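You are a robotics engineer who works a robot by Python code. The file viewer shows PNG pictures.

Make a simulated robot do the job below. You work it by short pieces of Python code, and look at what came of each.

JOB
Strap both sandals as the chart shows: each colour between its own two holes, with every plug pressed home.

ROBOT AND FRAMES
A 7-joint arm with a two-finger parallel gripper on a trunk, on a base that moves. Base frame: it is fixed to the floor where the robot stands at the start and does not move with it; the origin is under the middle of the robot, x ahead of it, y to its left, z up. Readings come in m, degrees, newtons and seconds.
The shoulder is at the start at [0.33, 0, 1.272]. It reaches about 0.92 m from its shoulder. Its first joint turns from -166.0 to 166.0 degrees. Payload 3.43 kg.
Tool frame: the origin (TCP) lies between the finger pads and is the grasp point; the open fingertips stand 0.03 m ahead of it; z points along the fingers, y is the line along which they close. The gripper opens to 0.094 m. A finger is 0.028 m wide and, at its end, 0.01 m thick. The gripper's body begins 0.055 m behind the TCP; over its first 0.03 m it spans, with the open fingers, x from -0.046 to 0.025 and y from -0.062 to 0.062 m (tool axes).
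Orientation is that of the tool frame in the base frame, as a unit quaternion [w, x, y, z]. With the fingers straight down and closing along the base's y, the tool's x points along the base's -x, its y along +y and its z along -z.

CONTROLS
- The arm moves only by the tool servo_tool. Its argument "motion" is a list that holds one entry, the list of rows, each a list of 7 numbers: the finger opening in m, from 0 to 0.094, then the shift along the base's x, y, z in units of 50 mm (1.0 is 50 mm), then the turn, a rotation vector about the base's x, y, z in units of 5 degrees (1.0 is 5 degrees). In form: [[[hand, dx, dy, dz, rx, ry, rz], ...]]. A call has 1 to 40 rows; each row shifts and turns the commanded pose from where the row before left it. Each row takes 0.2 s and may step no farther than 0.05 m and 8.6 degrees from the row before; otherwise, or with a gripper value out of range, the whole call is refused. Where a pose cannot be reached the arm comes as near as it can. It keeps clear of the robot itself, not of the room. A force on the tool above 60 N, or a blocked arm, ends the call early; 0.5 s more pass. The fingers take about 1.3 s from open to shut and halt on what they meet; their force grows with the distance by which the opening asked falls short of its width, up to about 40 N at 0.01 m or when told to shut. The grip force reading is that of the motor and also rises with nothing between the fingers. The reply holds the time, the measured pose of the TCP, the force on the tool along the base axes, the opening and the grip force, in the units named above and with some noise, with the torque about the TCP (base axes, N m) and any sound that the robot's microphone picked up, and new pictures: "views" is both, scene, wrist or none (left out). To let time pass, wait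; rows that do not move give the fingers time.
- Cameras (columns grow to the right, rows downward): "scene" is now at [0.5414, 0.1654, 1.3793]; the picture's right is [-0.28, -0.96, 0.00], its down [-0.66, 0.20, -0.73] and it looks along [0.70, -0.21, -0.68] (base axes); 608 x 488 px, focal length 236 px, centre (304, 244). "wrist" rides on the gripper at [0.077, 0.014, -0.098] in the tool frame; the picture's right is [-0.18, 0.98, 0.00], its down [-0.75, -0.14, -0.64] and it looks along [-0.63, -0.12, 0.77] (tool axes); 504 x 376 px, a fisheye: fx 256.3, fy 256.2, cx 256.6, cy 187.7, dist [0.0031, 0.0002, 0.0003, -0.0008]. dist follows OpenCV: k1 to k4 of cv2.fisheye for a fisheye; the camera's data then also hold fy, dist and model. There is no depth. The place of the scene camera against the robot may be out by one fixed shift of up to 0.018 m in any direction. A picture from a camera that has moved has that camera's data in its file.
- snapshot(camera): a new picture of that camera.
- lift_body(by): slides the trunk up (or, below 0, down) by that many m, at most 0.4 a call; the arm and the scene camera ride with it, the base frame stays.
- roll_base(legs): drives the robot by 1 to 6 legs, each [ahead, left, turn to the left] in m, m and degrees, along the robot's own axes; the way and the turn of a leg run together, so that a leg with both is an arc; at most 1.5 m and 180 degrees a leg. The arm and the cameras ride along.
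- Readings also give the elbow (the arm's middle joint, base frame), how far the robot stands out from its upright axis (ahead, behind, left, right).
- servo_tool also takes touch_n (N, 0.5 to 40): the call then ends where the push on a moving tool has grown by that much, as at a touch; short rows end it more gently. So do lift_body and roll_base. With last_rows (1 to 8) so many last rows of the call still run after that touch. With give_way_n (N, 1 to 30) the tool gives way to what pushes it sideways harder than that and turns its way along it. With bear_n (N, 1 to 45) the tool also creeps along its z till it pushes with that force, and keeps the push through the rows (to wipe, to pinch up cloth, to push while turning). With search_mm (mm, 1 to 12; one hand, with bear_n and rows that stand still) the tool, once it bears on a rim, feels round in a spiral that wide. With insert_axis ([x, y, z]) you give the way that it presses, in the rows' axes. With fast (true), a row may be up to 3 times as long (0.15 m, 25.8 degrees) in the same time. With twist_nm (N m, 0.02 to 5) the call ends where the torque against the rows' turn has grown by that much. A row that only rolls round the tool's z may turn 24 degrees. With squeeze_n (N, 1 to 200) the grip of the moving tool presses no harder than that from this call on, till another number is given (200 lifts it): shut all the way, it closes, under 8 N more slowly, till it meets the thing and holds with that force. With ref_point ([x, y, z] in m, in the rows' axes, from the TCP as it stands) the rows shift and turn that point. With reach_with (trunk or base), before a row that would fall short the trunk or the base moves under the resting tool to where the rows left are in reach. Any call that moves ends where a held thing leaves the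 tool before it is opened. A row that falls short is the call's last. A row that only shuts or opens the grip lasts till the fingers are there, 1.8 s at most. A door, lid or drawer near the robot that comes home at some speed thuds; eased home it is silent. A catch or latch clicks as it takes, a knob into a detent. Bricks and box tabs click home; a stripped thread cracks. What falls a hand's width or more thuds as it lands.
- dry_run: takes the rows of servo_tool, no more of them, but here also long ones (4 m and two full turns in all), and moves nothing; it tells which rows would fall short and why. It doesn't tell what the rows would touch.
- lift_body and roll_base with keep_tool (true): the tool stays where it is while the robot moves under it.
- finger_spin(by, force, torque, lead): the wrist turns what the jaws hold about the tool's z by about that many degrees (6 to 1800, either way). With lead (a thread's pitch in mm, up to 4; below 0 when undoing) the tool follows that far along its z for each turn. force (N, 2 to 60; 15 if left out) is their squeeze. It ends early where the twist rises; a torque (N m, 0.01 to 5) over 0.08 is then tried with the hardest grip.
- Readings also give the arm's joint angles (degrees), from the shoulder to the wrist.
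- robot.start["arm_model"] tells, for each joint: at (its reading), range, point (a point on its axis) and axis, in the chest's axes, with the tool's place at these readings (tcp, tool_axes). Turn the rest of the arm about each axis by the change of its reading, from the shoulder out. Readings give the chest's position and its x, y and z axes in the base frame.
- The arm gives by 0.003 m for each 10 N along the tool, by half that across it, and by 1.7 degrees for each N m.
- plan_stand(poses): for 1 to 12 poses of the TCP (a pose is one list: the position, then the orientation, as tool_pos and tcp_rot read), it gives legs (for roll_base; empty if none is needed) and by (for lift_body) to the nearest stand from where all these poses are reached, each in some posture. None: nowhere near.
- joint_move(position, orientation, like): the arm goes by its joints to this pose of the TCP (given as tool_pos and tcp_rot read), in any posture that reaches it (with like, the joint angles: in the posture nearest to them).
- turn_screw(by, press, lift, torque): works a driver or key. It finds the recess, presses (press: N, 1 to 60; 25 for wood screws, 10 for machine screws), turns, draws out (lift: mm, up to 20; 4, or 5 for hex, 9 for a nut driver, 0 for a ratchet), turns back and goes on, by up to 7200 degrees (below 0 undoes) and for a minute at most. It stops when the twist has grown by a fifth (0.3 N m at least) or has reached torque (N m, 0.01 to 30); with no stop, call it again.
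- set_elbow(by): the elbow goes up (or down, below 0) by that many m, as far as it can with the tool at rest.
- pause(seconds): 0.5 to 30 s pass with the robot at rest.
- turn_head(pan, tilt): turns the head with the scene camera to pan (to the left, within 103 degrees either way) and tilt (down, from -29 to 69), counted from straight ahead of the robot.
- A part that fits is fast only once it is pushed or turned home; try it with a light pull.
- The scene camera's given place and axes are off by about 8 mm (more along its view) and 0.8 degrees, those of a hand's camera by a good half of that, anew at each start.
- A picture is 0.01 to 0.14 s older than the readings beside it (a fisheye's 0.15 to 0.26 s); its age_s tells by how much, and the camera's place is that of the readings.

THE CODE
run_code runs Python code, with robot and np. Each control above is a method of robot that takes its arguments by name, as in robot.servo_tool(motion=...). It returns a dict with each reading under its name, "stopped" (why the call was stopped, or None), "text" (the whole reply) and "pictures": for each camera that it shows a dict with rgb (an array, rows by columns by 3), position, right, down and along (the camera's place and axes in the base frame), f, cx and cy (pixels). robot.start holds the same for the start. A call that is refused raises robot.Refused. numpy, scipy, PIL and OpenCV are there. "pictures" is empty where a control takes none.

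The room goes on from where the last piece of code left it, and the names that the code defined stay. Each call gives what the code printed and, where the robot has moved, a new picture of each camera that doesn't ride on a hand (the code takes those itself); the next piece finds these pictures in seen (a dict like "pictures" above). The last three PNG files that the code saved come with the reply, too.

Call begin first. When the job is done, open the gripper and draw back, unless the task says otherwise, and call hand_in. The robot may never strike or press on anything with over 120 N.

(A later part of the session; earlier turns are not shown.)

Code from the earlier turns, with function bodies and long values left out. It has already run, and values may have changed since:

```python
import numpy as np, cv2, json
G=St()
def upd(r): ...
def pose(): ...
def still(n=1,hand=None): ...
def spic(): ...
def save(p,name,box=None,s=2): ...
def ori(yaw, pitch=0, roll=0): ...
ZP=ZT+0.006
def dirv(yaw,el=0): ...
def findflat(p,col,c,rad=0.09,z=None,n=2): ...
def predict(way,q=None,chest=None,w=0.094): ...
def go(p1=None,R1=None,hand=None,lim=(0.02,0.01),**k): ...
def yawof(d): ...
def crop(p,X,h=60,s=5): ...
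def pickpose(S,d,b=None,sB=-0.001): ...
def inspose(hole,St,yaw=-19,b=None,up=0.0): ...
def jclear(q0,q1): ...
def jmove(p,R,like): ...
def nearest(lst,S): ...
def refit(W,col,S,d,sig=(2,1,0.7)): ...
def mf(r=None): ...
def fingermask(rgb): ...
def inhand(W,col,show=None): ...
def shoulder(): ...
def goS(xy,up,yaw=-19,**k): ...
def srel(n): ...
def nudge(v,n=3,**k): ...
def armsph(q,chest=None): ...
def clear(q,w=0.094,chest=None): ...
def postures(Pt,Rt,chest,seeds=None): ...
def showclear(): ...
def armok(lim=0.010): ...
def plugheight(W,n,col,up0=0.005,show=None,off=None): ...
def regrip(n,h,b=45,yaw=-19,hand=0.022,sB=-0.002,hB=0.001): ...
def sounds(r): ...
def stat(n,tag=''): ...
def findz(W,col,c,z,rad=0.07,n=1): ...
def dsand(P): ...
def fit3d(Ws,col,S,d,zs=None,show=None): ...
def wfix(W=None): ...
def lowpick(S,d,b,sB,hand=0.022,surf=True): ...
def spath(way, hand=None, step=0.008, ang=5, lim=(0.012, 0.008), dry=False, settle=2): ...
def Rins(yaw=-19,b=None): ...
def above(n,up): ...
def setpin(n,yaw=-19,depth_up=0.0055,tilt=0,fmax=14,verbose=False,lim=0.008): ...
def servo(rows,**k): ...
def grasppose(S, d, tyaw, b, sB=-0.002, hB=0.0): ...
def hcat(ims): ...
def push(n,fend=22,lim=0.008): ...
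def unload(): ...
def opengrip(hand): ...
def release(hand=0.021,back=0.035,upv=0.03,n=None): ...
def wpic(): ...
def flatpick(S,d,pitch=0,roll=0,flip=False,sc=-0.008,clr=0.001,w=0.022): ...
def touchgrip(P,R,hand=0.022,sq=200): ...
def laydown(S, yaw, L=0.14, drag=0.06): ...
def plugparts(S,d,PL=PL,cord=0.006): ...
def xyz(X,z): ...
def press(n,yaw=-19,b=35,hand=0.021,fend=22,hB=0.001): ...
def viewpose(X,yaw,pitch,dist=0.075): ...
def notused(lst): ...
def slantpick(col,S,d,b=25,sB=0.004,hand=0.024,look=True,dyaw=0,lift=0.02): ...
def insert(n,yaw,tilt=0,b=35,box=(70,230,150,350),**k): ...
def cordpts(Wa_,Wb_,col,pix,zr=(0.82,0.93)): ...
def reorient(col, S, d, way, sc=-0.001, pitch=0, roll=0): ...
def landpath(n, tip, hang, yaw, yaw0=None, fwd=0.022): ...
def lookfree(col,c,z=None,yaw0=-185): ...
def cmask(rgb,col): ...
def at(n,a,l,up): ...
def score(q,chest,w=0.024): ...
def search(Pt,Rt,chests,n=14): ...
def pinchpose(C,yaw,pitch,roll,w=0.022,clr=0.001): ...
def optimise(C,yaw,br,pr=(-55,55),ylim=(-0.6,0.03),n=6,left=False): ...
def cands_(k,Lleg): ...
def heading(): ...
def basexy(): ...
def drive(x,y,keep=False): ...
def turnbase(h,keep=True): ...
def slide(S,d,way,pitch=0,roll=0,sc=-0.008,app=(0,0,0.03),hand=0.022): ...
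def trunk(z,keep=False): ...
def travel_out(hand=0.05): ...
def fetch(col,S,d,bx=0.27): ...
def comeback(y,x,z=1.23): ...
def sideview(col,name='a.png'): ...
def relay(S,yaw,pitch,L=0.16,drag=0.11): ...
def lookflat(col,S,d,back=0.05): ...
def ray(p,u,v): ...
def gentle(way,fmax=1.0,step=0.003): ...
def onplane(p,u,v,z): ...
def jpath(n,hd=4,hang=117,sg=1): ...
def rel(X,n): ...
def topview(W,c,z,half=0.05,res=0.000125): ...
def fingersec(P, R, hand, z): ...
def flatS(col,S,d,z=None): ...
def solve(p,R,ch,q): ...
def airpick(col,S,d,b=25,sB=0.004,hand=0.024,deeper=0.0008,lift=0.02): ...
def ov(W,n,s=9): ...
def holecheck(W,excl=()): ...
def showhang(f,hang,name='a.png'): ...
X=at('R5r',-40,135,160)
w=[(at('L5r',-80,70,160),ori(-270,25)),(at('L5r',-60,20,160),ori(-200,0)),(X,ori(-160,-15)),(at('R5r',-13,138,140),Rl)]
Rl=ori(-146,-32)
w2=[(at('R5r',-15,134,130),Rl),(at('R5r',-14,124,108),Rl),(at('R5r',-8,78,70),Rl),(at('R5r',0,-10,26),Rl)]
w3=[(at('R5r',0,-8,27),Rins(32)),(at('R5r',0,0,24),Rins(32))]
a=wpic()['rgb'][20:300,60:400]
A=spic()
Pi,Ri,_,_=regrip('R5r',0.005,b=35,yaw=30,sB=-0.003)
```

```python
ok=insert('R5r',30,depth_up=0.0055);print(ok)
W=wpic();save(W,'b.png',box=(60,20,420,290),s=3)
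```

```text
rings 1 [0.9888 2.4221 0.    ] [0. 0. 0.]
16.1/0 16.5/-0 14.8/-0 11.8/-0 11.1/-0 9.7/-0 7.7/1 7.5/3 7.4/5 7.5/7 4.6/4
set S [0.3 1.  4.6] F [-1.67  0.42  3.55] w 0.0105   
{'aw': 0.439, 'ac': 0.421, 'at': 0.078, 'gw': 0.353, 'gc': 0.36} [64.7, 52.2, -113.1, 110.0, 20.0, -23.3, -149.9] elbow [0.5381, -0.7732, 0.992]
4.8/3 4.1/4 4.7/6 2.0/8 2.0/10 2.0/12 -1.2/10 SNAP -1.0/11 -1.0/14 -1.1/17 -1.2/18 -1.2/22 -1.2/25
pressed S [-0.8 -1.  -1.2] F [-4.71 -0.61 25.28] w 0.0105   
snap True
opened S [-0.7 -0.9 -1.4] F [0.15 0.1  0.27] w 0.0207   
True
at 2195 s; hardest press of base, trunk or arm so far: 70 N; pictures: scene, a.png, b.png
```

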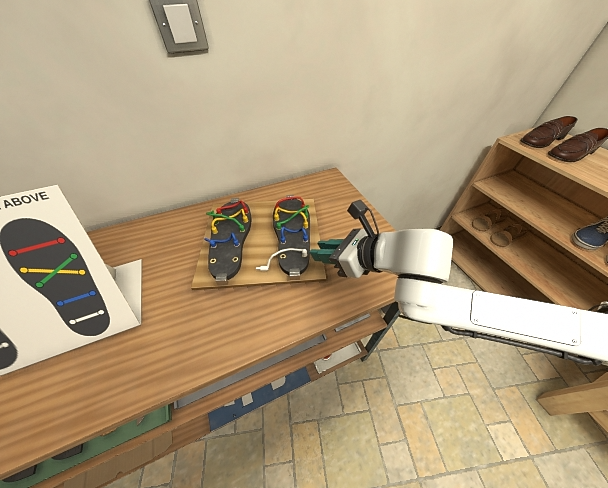

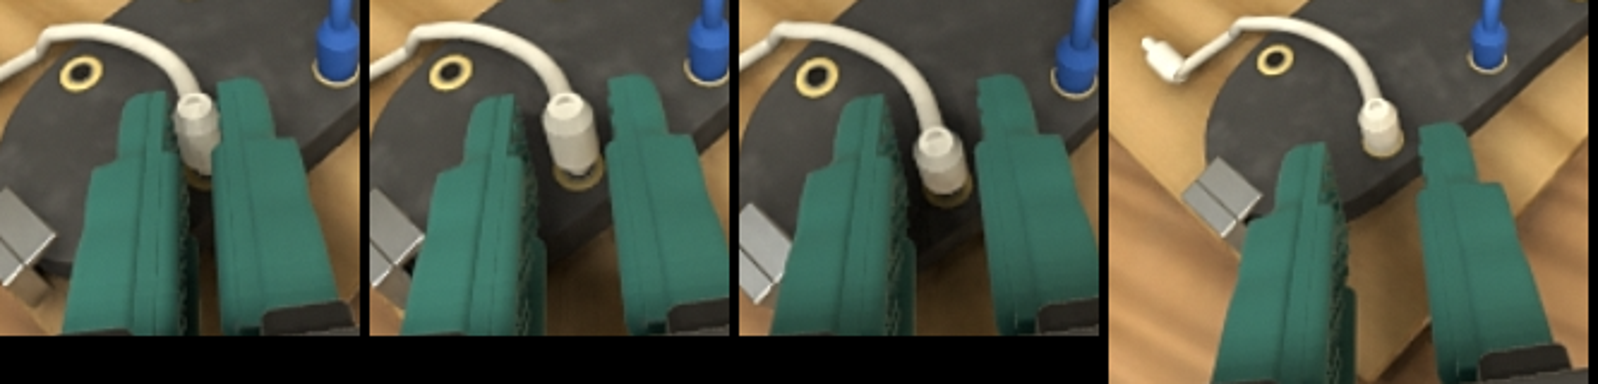

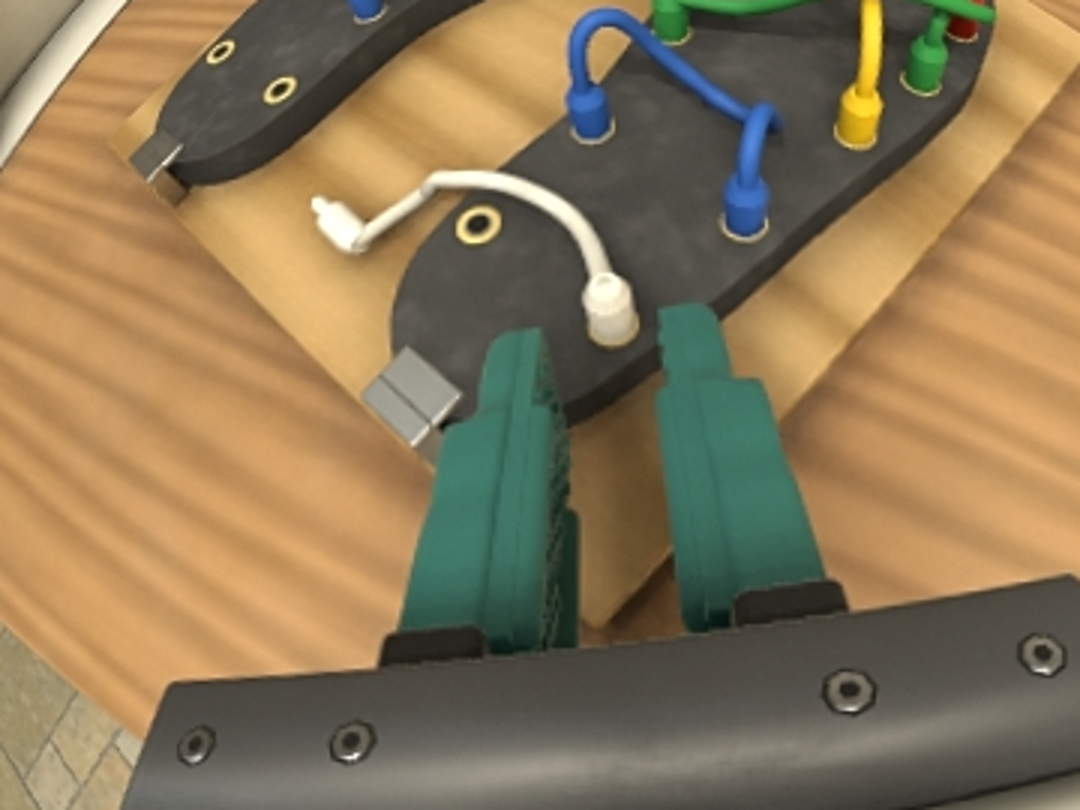

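```python
go(pose()[0]+[-0.01,0,0.06],hand=0.05,quiet=True);go([1.0,-0.47,1.0],ori(-190,-40),quiet=True);turnbase(0)
S,d=lookfree('white',at('R5r',-12,108,0)[:2],z=0.838,yaw0=-225)
print(S,rel(S,'R5r'),yawof(d),np.degrees(np.arcsin(d[2])),G.W2['off']);showclear()
im,px=topview(G.W2,S,S[2]+0.004)
P,R=pickpose(S,d,25,0.004)
for poly in fingersec(P,R,0.024,S[2]+0.004): cv2.polylines(im,[np.array([px(p) for p in poly])],True,(255,0,255),1)
cv2.line(im,px(S-0.018*d),px(S+0.012*d),(0,255,255),1)
save(im,'a.png',s=1)
```

```text
base [ 0.1277 -0.4219] 0.3 None
rings 2 [1.2519 2.0093 0.    ] [0.0751 0.0045 0.    ]
white [ 1.0378 -0.4042  0.838 ] yaw 68.4 sc 0.67 e 0.094
white [ 1.0327 -0.4186  0.838 ] yaw -108.5 sc 0.49 e 0.205
rings 2 [-0.1235  0.0287  0.    ] [0.2277 0.2996 0.    ]
white S [ 1.0374 -0.404   0.8409] yaw 69.1 el 2.5 e 0.091 z-ZS -10.8
[ 1.0374 -0.404   0.8409] [-23.8837 109.1531 -10.8272] 69.06054258650137 2.5315524100671523 [-0.0001  0.      0.    ]
{'aw': 0.282, 'ac': 0.207, 'at': 0.155, 'gw': 0.289, 'gc': 0.219} [32.7, 65.7, -78.0, 87.1, 62.1, -107.4, -19.1] elbow [0.7664, -0.5733, 1.0819]
at 2208 s; hardest press of base, trunk or arm so far: 70 N; pictures: scene, b.png, c.png, a.png
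```

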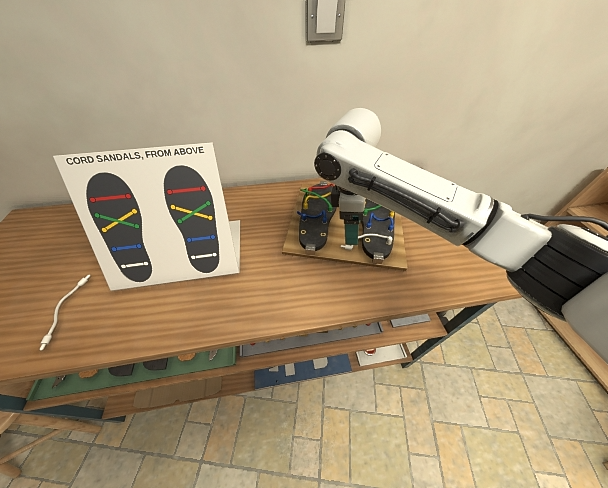

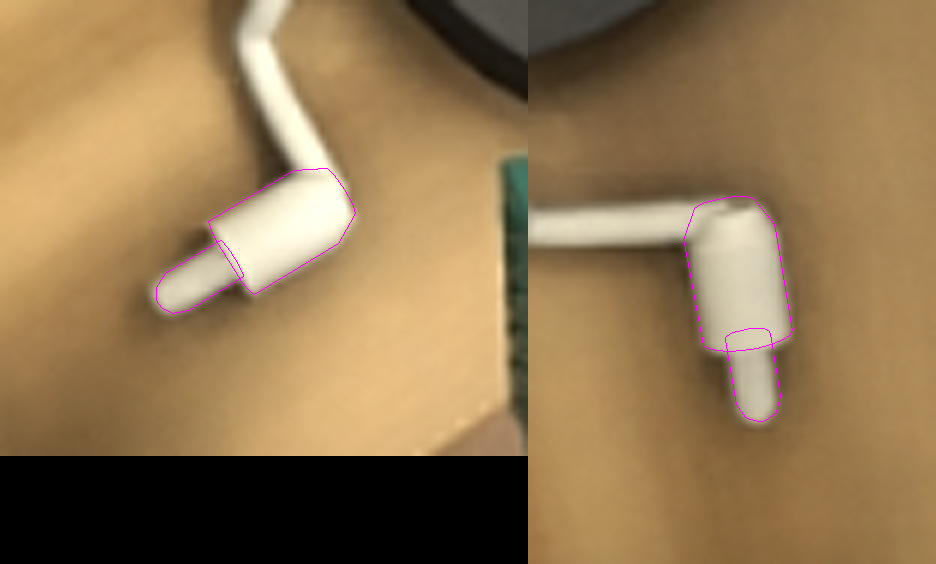

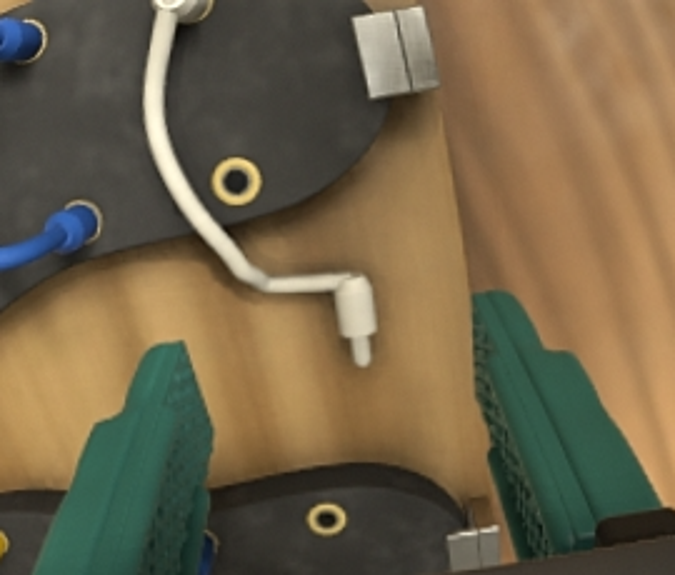

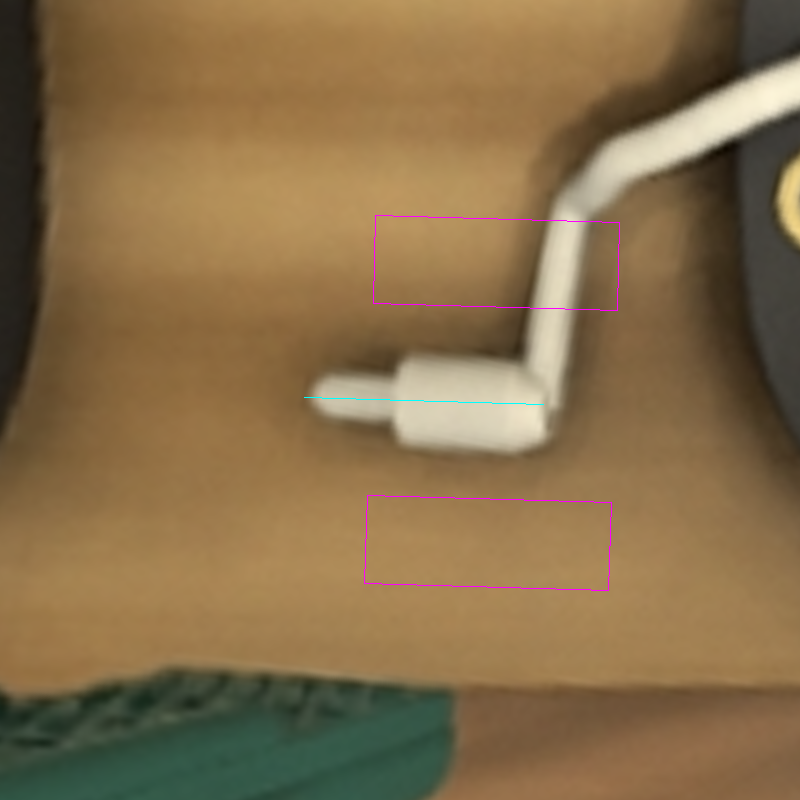

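```python
Sb=S+G.W2['off'];Sb[2]=0.8385;db=dirv(yawof(d))
reorient('white',Sb,db,[(at('R5r',-24,116,-13),90),(at('R5r',-24,120,-13.2),116)],sc=0.0)
S,d=lookfree('white',at('R5r',-24,120,0)[:2],z=0.838,yaw0=-200)
print(S,rel(S,'R5r'),yawof(d),np.degrees(np.arcsin(d[2])),G.W2['off']);showclear()
```

```text
touch err [ 1.741  -0.6289  1.1   ] [-0.4 -1.8  3. ]
w 0.0106
rings 3 [1.0364 1.0947 0.    ] [0.1055 0.0072 0.    ]
white [ 1.0391 -0.3966  0.838 ] yaw 116.3 sc 0.81 e 0.015
white [ 1.0477 -0.4117  0.838 ] yaw -57.2 sc 0.54 e 0.105
rings 1 [-0.2459  1.0203  0.    ] [0. 0. 0.]
white S [ 1.0383 -0.3964  0.8406] yaw 116.3 el -3.3 e 0.019 z-ZS -11.1
[ 1.0383 -0.3964  0.8406] [-25.5128 116.6169 -11.1052] 116.34164257744843 -3.2654854954693415 [-0.0002  0.001   0.    ]
{'aw': 0.299, 'ac': 0.215, 'at': 0.155, 'gw': 0.292, 'gc': 0.207} [35.6, 71.2, -86.9, 92.4, 64.4, -97.6, -61.0] elbow [0.7656, -0.5918, 1.1124]
at 2231 s; hardest press of base, trunk or arm so far: 70 N; pictures: scene, b.png, c.png
```

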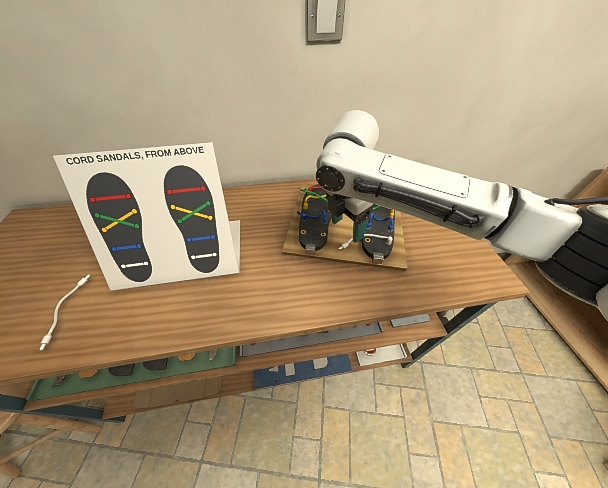

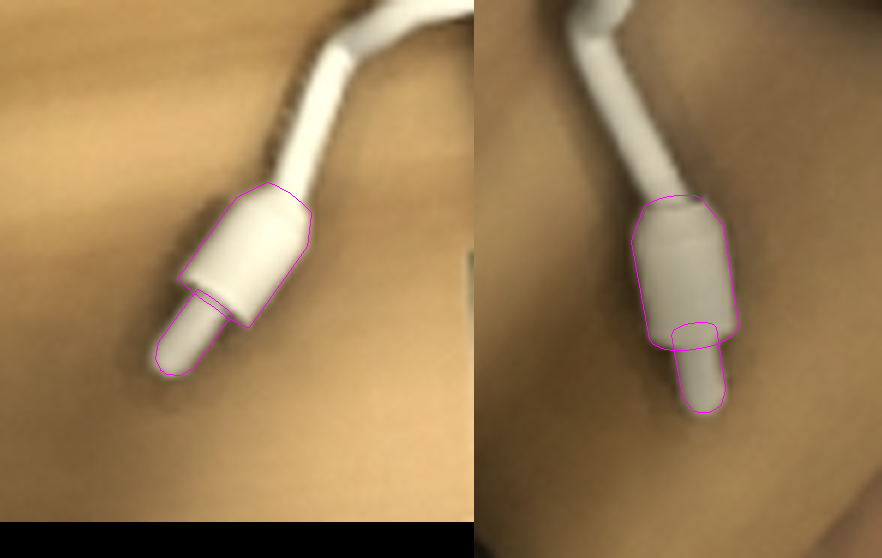

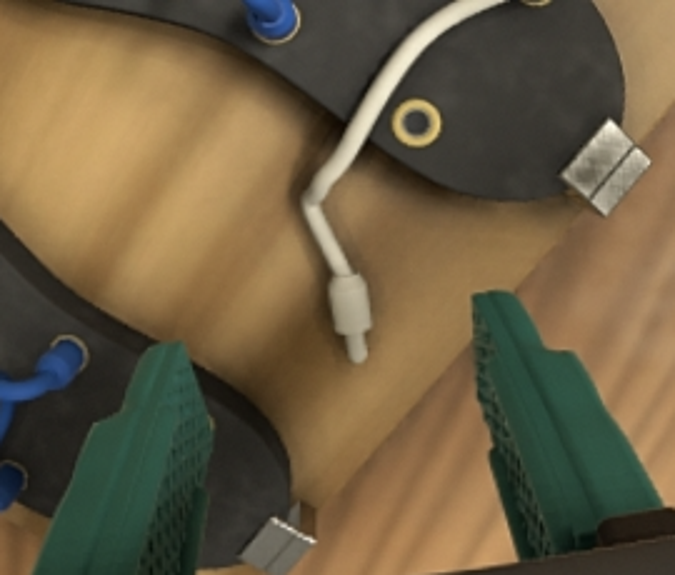

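```python
S,d=flatS('white',S,d,z=0.840)
slantpick('white',S,d,b=25,look=False,lift=0.03);showclear()
save(wpic(),'b.png',box=(100,0,440,280),s=2.5)
```

```text
refit [-0.2217  0.1058  0.2054] e 0.021
refit [0.0669 0.4362 0.1011] e 0.286
touch: err mm [-0.1534  0.0758 -0.2059] along 0.1 [-0.86  0.13  2.98]
grip w 0.0103 along 0.9 [ 0.27 -0.59  3.44]
St [-6.8312 -1.3    33.8391] b 24.9
{'aw': 0.248, 'ac': 0.274, 'at': 0.115, 'gw': 0.268, 'gc': 0.246} [35.9, 65.4, -73.3, 73.3, 86.3, -94.7, -82.2] elbow [0.7563, -0.5892, 1.0857]
at 2244 s; hardest press of base, trunk or arm so far: 70 N; pictures: scene, a.png, b.png
```

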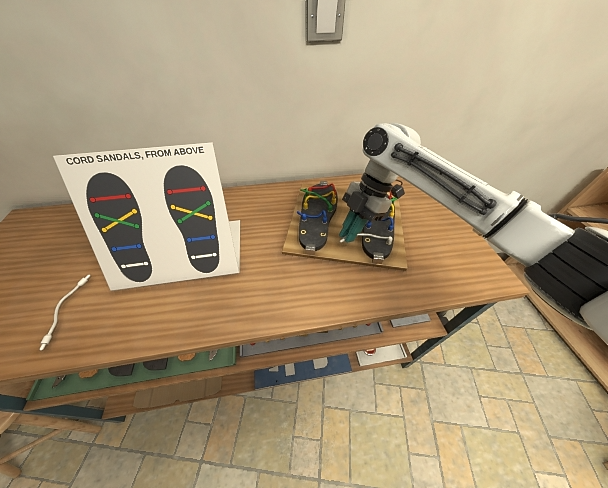

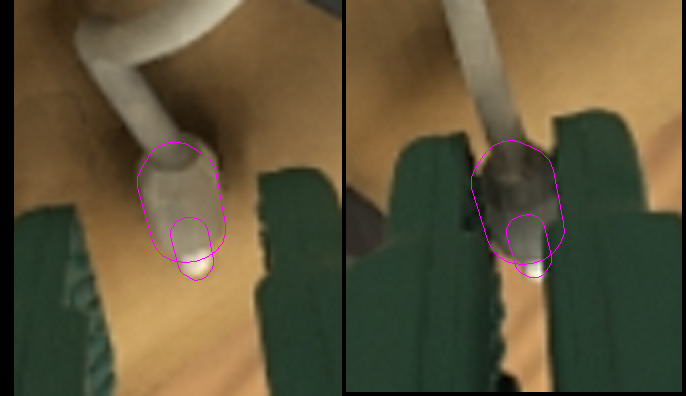

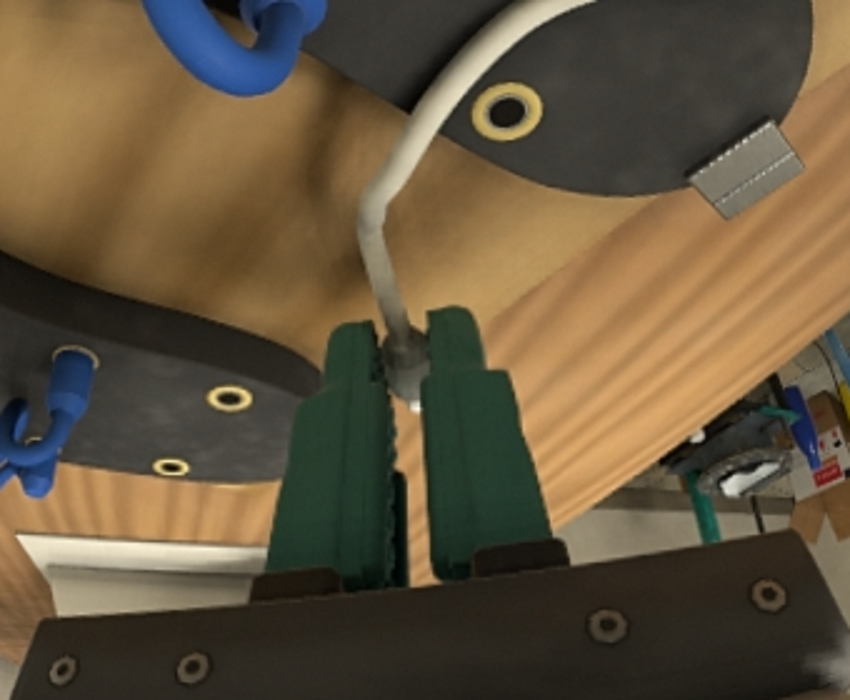

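```python
w=[(at('R5l',-35,35,16),ori(-225,15)),(at('R5l',-22,8,16),ori(-208,5)),(at('R5l',-4,0,18),ori(-205,-15)),(at('R5l',2,0,22),ori(-207,-45)),(at('R5l',0,0,24),Rins(-30))]
print(spath(w,dry=True));ims=[]
for i,x in enumerate(w):
    spath([x],step=0.005);print(mf())
    if i>0: ims.append(wpic()['rgb'][20:240,170:400])
save(np.vstack([hcat(ims[:2]),hcat(ims[2:])]),'b.png',s=2.4);showclear()
```

```text
(array([  51.,   61., -118.,  107.,  -11.,  -92.,  -73.]), np.float64(0.0), {'aw': 0.25, 'ac': 0.247, 'at': 0.062, 'gw': 0.257, 'gc': 0.235})
[ 0.07 -0.17  0.3 ]
[ 0.5  -0.02 -0.33]
[-0.04  0.08 -0.01]
[-0.2  -0.13 -0.09]
[ 0.12  0.3  -0.1 ]
{'aw': 0.425, 'ac': 0.249, 'at': 0.062, 'gw': 0.338, 'gc': 0.236} [51.1, 61.0, -118.7, 107.3, -11.3, -91.4, -72.5] elbow [0.6844, -0.6441, 1.0353]
at 2255 s; hardest press of base, trunk or arm so far: 70 N; pictures: scene, b.png
```

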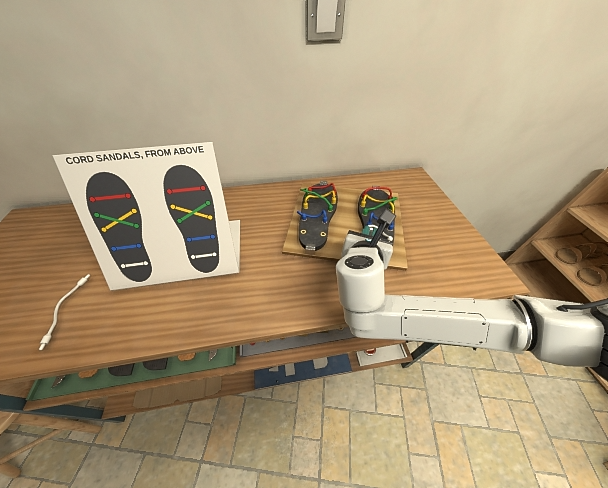

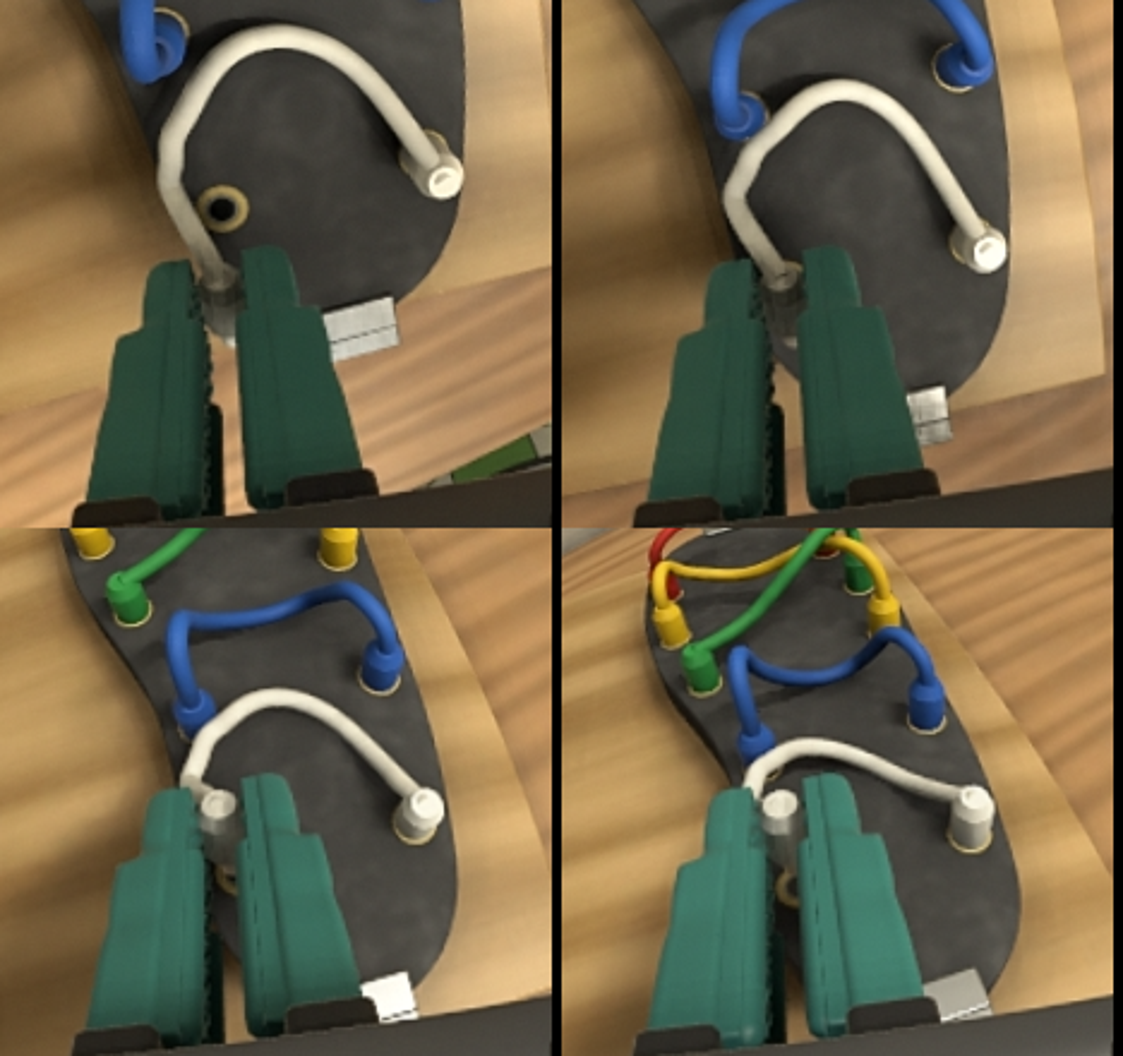

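```python
ok=insert('R5l',-30,depth_up=0.0058);print(ok)
W=wpic();save(W,'b.png',box=(130,20,480,290),s=3)
```

```text
rings 2 [-0.6045  0.5181  0.    ] [0.0973 0.1075 0.    ]
12.7/-0 11.8/-0 10.0/1 9.9/4 7.9/2 7.9/4 5.2/4
set S [-0.8  0.7  5.2] F [-0.01  0.91  3.8 ] w 0.0104   
{'aw': 0.424, 'ac': 0.242, 'at': 0.045, 'gw': 0.337, 'gc': 0.231} [50.6, 59.8, -119.8, 104.6, -12.5, -90.0, -71.2] elbow [0.6841, -0.6394, 1.0247]
3.6/0 3.6/5 3.7/8 3.7/10 2.5/12 2.2/14 -0.3/11 SNAP -0.4/12 -0.5/14 -0.5/19 -0.5/21 -0.5/25
pressed S [ 1.3  0.3 -0.5] F [-0.27  0.69 24.89] w 0.0106   
snap True
opened S [ 1.3  0.8 -2.5] F [ 0.21  0.28 -0.46] w 0.0208   
True
at 2289 s; hardest press of base, trunk or arm so far: 70 N; pictures: scene, a.png, b.png
```

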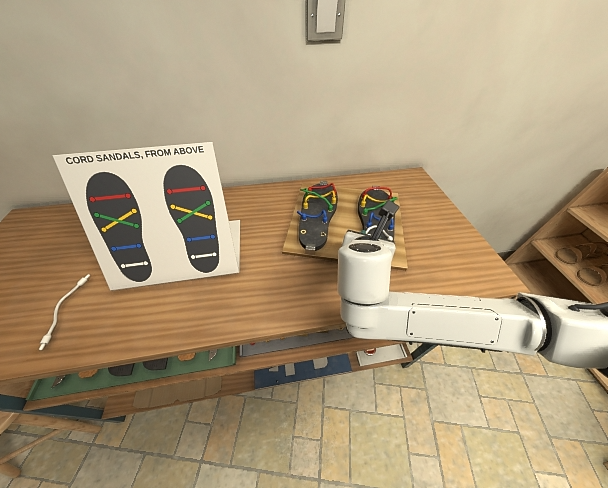

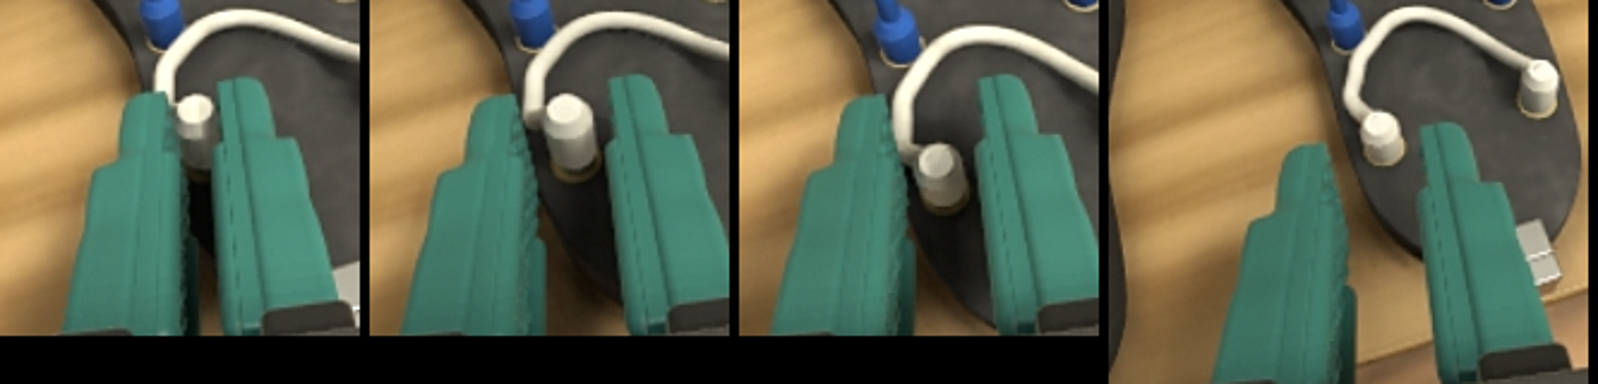

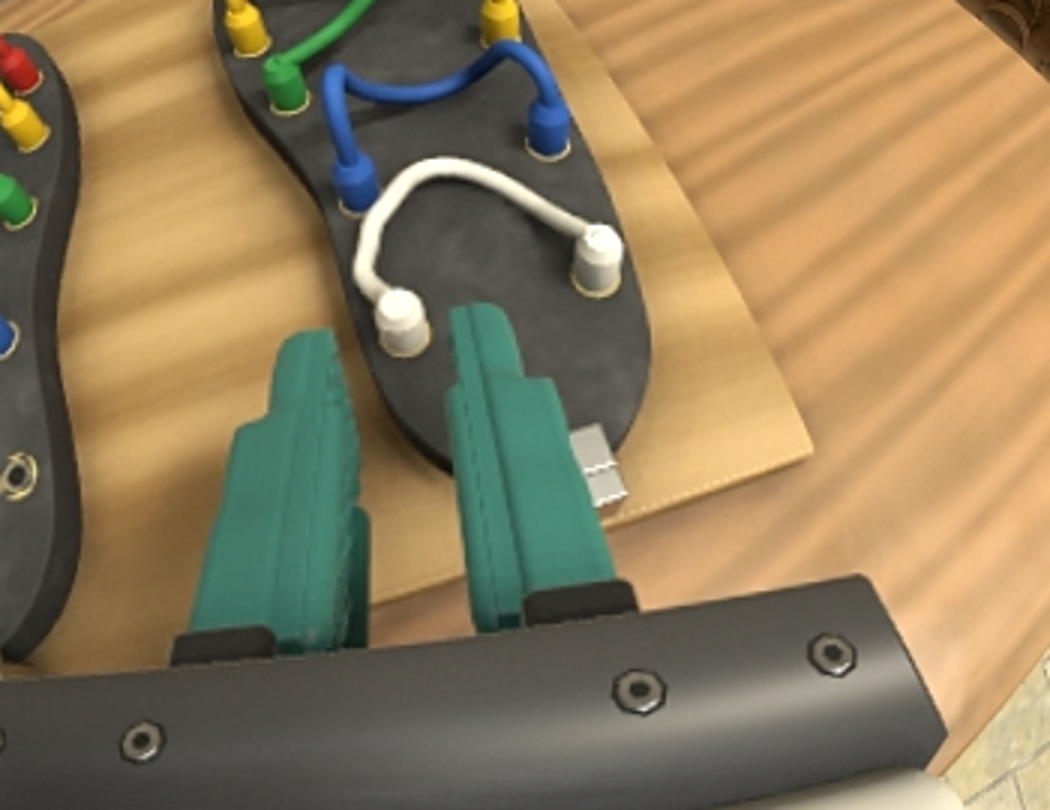

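```python
go(pose()[0]+[-0.02,0.01,0.05],hand=0.05,quiet=True)
travel_out();trunk(1.31);print(basexy(),heading())
drive(0.14,0.0);upd(robot.turn_head(pan=0,tilt=55))
go([0.93,0.22,1.08],ori(160,0),hand=0.06,quiet=True);drive(0.2,0.0,keep=True)
go(*viewpose(np.array([0.94,0.27,ZP]),-185,-15,0.12),quiet=True);showclear()
W=wpic();fp=findflat(W,'white',np.array([0.97,0.27]),rad=0.13,n=3);save(W,'b.png',s=2)
```

```text
[ 0.1283 -0.4226] 0.3323117948863778
base [ 0.1367 -0.0009] 0.9 None
base [0.2005 0.0003] 0.8 None
{'aw': 0.436, 'ac': 0.195, 'at': 0.211, 'gw': 0.387, 'gc': 0.12} [16.3, 76.2, -110.4, 119.1, 54.1, -85.6, -65.3] elbow [0.8858, -0.0589, 1.2065]
white [0.9027 0.2639 0.8263] yaw 178.7 sc 0.83 e 0.027
white [0.9199 0.2638 0.8263] yaw 0.2 sc 0.60 e 0.100
white [1.0359 0.2566 0.8263] yaw -33.6 sc 0.44 e 0.430
at 2304 s; hardest press of base, trunk or arm so far: 70 N; pictures: scene, b.png
```

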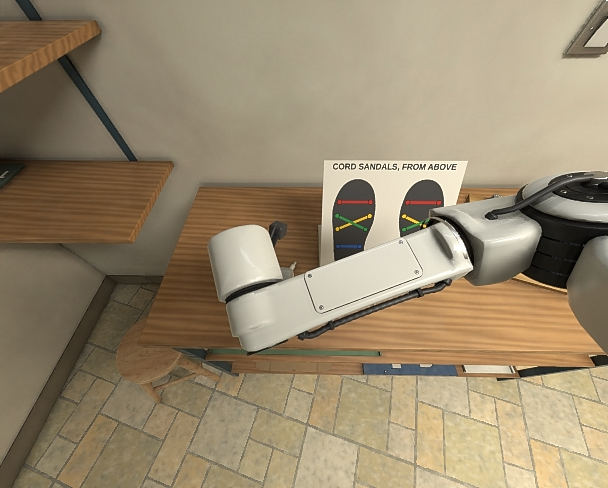

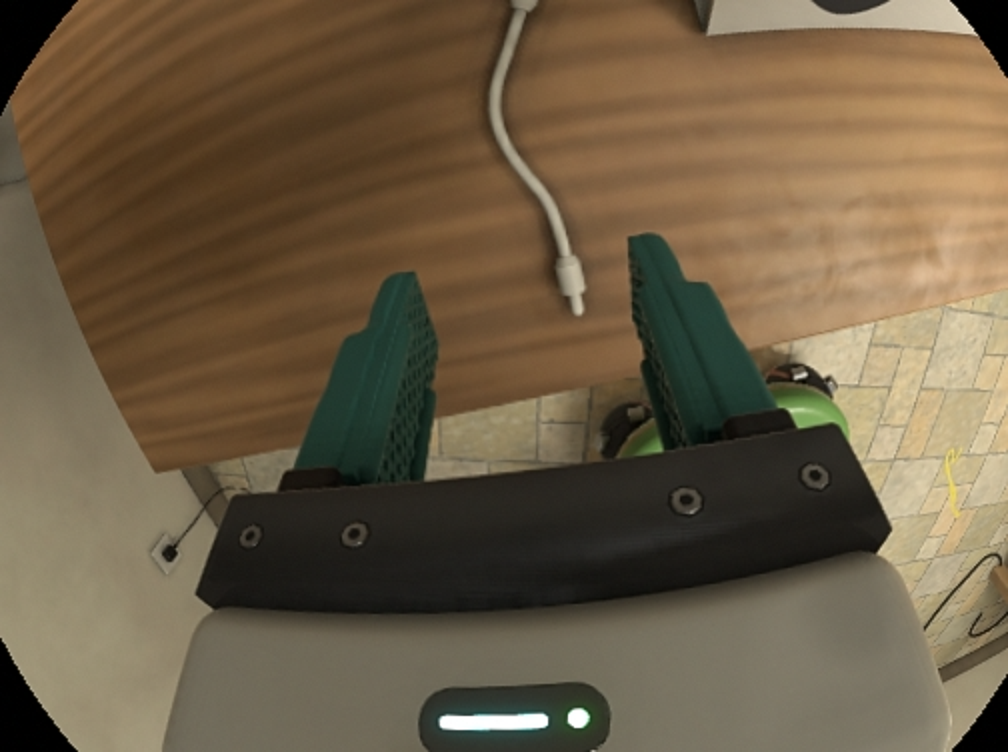

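```python
S,d=fp[0]
P,R=pickpose(S,d,25,0.004);print(predict([(S+0.022*d+[0,0,0.062],ori(yawof(d),-8)),(P+[0,0,0.03],R),(P,R)],w=0.06))
slantpick('white',S,d,b=25,look=True);showclear();ims=G.ims
s=shoulder()
w=[(s+[0.03,0.005,0.08],ori(yawof(d),28)),(s+[0.05,0.0,0.17],ori(170,28)),(np.array([0.91,0.22,1.10]),ori(160,25))]
print(spath(w,dry=True));spath(w,step=0.012);servo(still(4))
A=spic();save(hcat(ims+[crop(A,shoulder()-[0,0,0.06],50,4)]),'a.png',s=1);showclear()
```

```text
(array([  13.,   68., -104.,   87.,   93.,  -81., -103.]), np.float64(0.0), {'aw': 0.321, 'ac': 0.075, 'at': 0.107, 'gw': 0.319, 'gc': 0.049})
refit [1.2192 0.7521 0.1163] e 0.085
refit [-3.0075 -1.1407  5.0279] e 0.130
touch: err mm [ 0.2949 -0.8507  0.2941] along -0.3 [-3.87 -1.31  7.08]
grip w 0.0102 along 0.7 [-0.48 -0.17  6.34]
St [-7.5563 -1.3    33.1551] b 24.6
{'aw': 0.322, 'ac': 0.083, 'at': 0.127, 'gw': 0.32, 'gc': 0.048} [14.0, 68.1, -102.0, 90.0, 92.2, -83.0, -101.5] elbow [0.8706, -0.0366, 1.1628]
(array([ 28.,  87., -83., 111., 114., -91., -75.]), np.float64(0.0001), {'aw': 0.261, 'ac': 0.082, 'at': 0.134, 'gw': 0.266, 'gc': 0.044})
{'aw': 0.32, 'ac': 0.189, 'at': 0.379, 'gw': 0.323, 'gc': 0.126} [28.3, 86.9, -83.4, 110.8, 114.5, -91.2, -75.0] elbow [0.8779, -0.1317, 1.2966]
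at 2326 s; hardest press of base, trunk or arm so far: 70 N; pictures: scene, a.png
```

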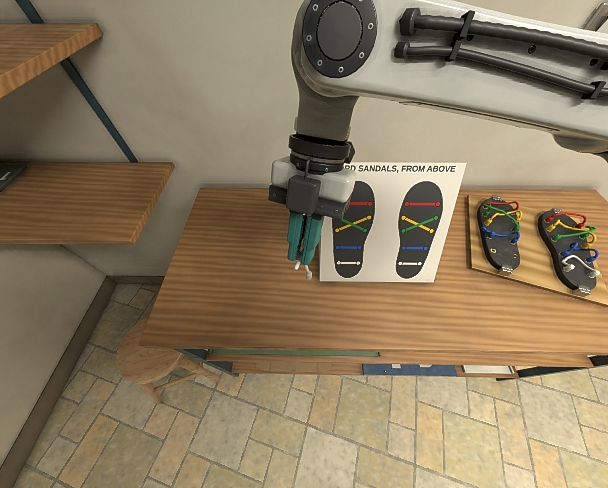

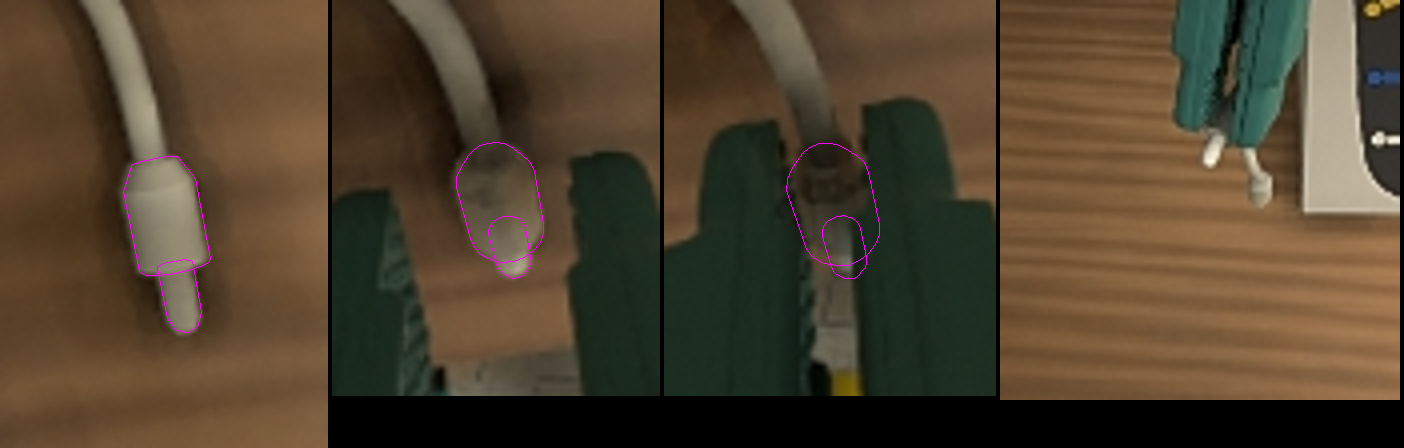

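```python
drive(0.13,0.0)
spath([(np.array([0.90,0.02,1.14]),ori(160,15))],step=0.02)
drive(0.13,-0.44);trunk(1.23);upd(robot.turn_head(pan=-10,tilt=50))
w=[(at('L5r',-60,70,160),ori(-180,0)),(at('L5r',-50,75,160),ori(-150,-30))]
print(spath(w,dry=True));spath(w,step=0.01);servo(still(5));showclear();showhang(dirv(30),0.11);save(wpic(),'b.png',box=(130,0,420,260),s=2)
```

```text
base [0.1293 0.0001] 0.9 None
base [ 0.1276 -0.4396] 0.7 None
(array([  36.,   84.,  -91.,  110.,   62.,  -71., -132.]), np.float64(0.0001), {'aw': 0.277, 'ac': 0.138, 'at': 0.259, 'gw': 0.234, 'gc': 0.107})
{'aw': 0.347, 'ac': 0.187, 'at': 0.26, 'gw': 0.281, 'gc': 0.115} [35.6, 81.9, -91.2, 109.2, 60.2, -70.5, -131.7] elbow [0.7806, -0.614, 1.1951]
at 2346 s; hardest press of base, trunk or arm so far: 70 N; pictures: scene, a.png, b.png
```

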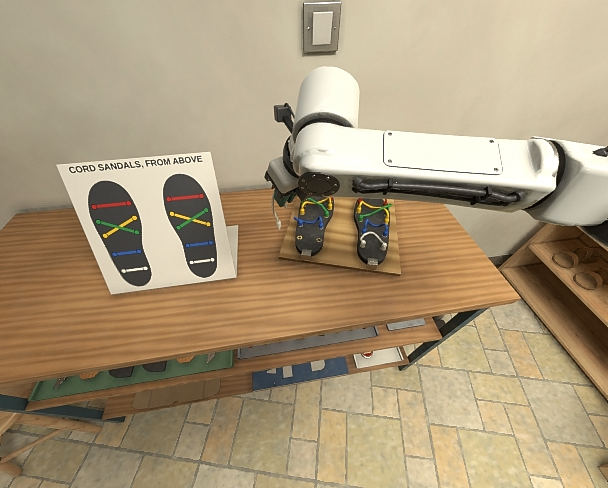

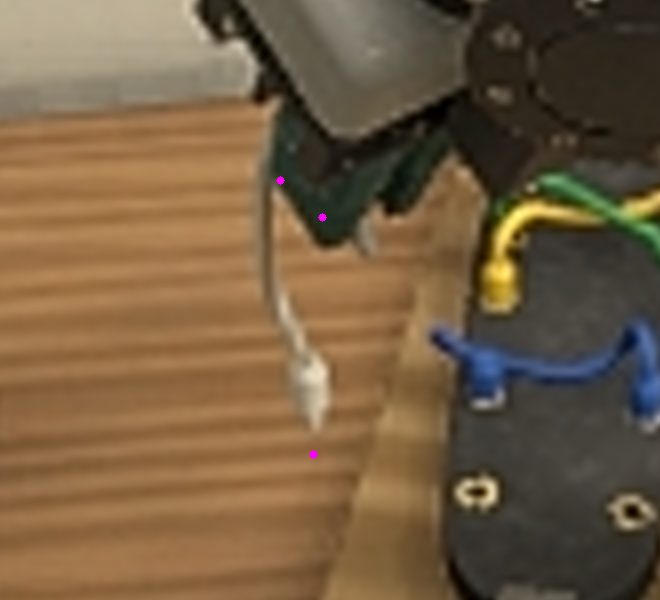

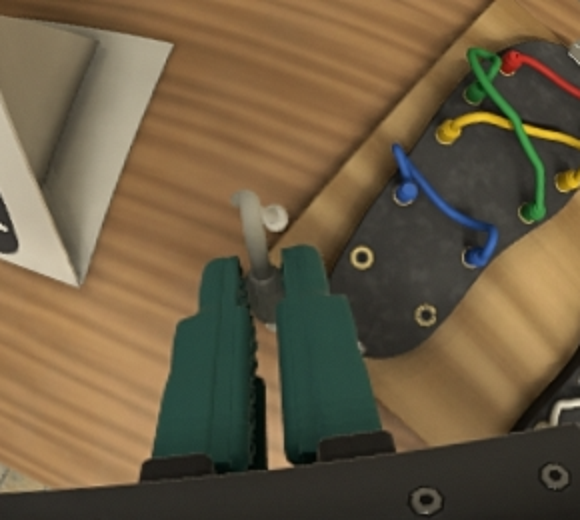

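```python
R=Rins(12)
w=[(at('L5r',-36,100,120),R)];print(spath(w,dry=True));spath(w,step=0.008,ang=3);servo(still(4));a=wpic()['rgb'][20:300,60:400]
w=[(at('L5r',-34,94,82),R),(at('L5r',-28,76,60),R),(at('L5r',-15,38,42),R),(at('L5r',3,-8,27),R),(at('L5r',0,0,25),R)]
print(spath(w,dry=True));spath(w,step=0.005);showclear();stat('L5r')
A=spic();save(crop(A,shoulder()-[0.0,-0.04,0.02],40,8),'a.png',s=1);save(hcat([a,wpic()['rgb'][20:300,60:400]]),'b.png',s=2.2)
```

```text
(array([  38.,   58., -103.,  109.,   -7.,  -65., -102.]), np.float64(0.0), {'aw': 0.356, 'ac': 0.166, 'at': 0.153, 'gw': 0.292, 'gc': 0.093})
(array([  56.,   52., -113.,  101.,  -18.,  -45.,  -99.]), np.float64(0.0002), {'aw': 0.398, 'ac': 0.157, 'at': 0.058, 'gw': 0.3, 'gc': 0.094})
{'aw': 0.397, 'ac': 0.224, 'at': 0.059, 'gw': 0.298, 'gc': 0.188} [55.5, 52.9, -112.8, 100.8, -18.0, -45.7, -98.9] elbow [0.6501, -0.6473, 1.0132]
 S [ 1.9 -0.2 26.2] F [ 0.03  0.06 -0.09] w 0.0105
at 2360 s; hardest press of base, trunk or arm so far: 70 N; pictures: scene, a.png, b.png
```

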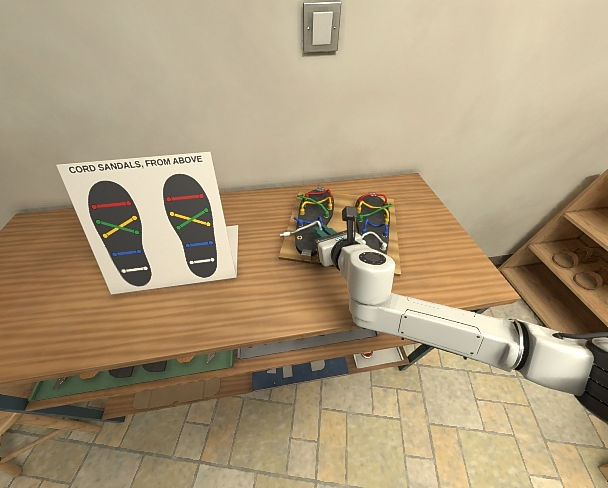

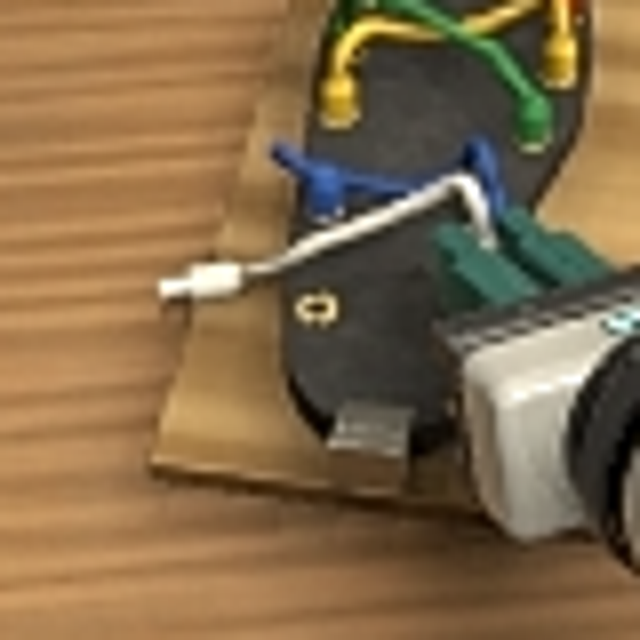

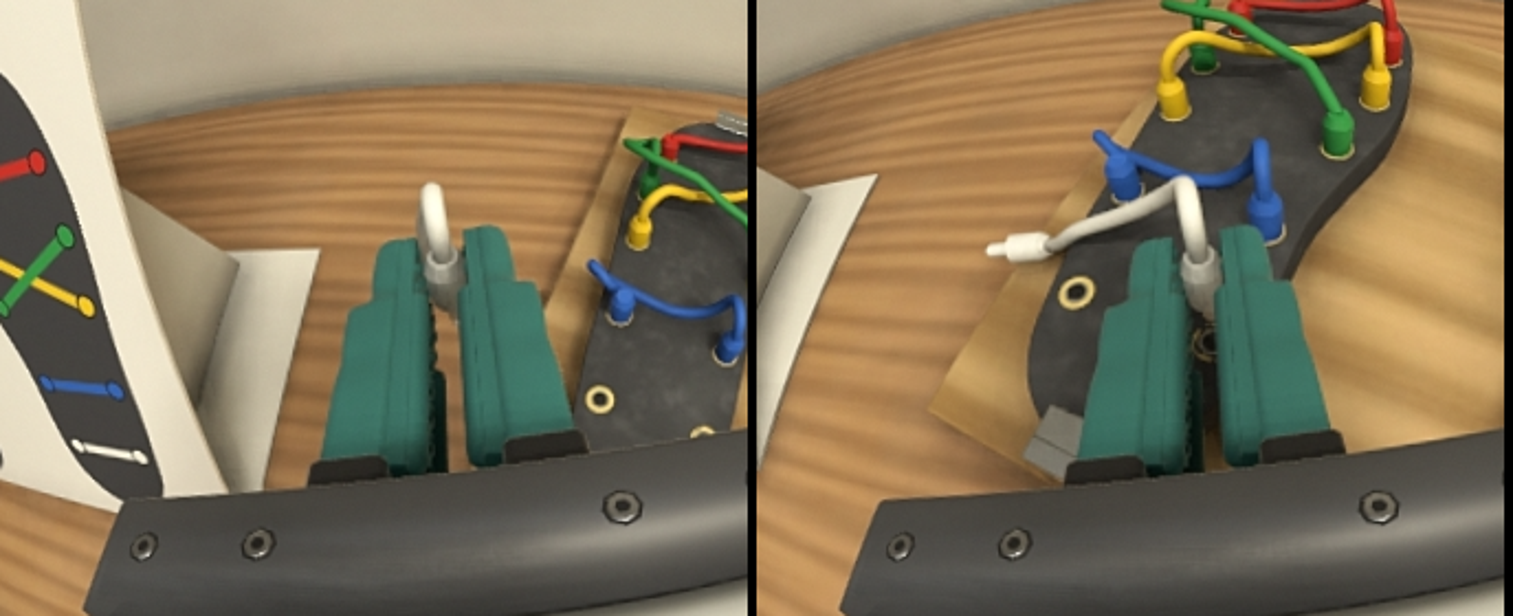

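```python
ok=insert('L5r',12,depth_up=0.0058);print(ok)
W=wpic();save(W,'b.png',box=(60,20,420,290),s=3)
```

```text
rings 1 [-0.2916  0.1124  0.    ] [0. 0. 0.]
14.5/-0 12.0/-0 11.5/1 10.0/2 9.3/4 8.3/5 6.1/4 5.7/5
set S [1.  0.3 5.7] F [-0.45  1.73  5.01] w 0.0105   
{'aw': 0.398, 'ac': 0.22, 'at': 0.039, 'gw': 0.3, 'gc': 0.185} [55.8, 50.6, -113.2, 97.8, -20.7, -43.1, -97.5] elbow [0.6441, -0.6422, 1.0015]
6.5/3 6.5/5 6.2/7 3.8/9 4.0/11 0.2/9 0.5/10 SNAP 0.1/11 0.1/14 -0.0/19 0.1/21 0.0/24
pressed S [-0.8 -0.   0. ] F [-0.66 -1.5  23.54] w 0.0107   
snap True
opened S [-0.5  0.1 -0.2] F [ 0.08 -0.03 -0.05] w 0.0206   
True
at 2395 s; hardest press of base, trunk or arm so far: 70 N; pictures: scene, a.png, b.png
```

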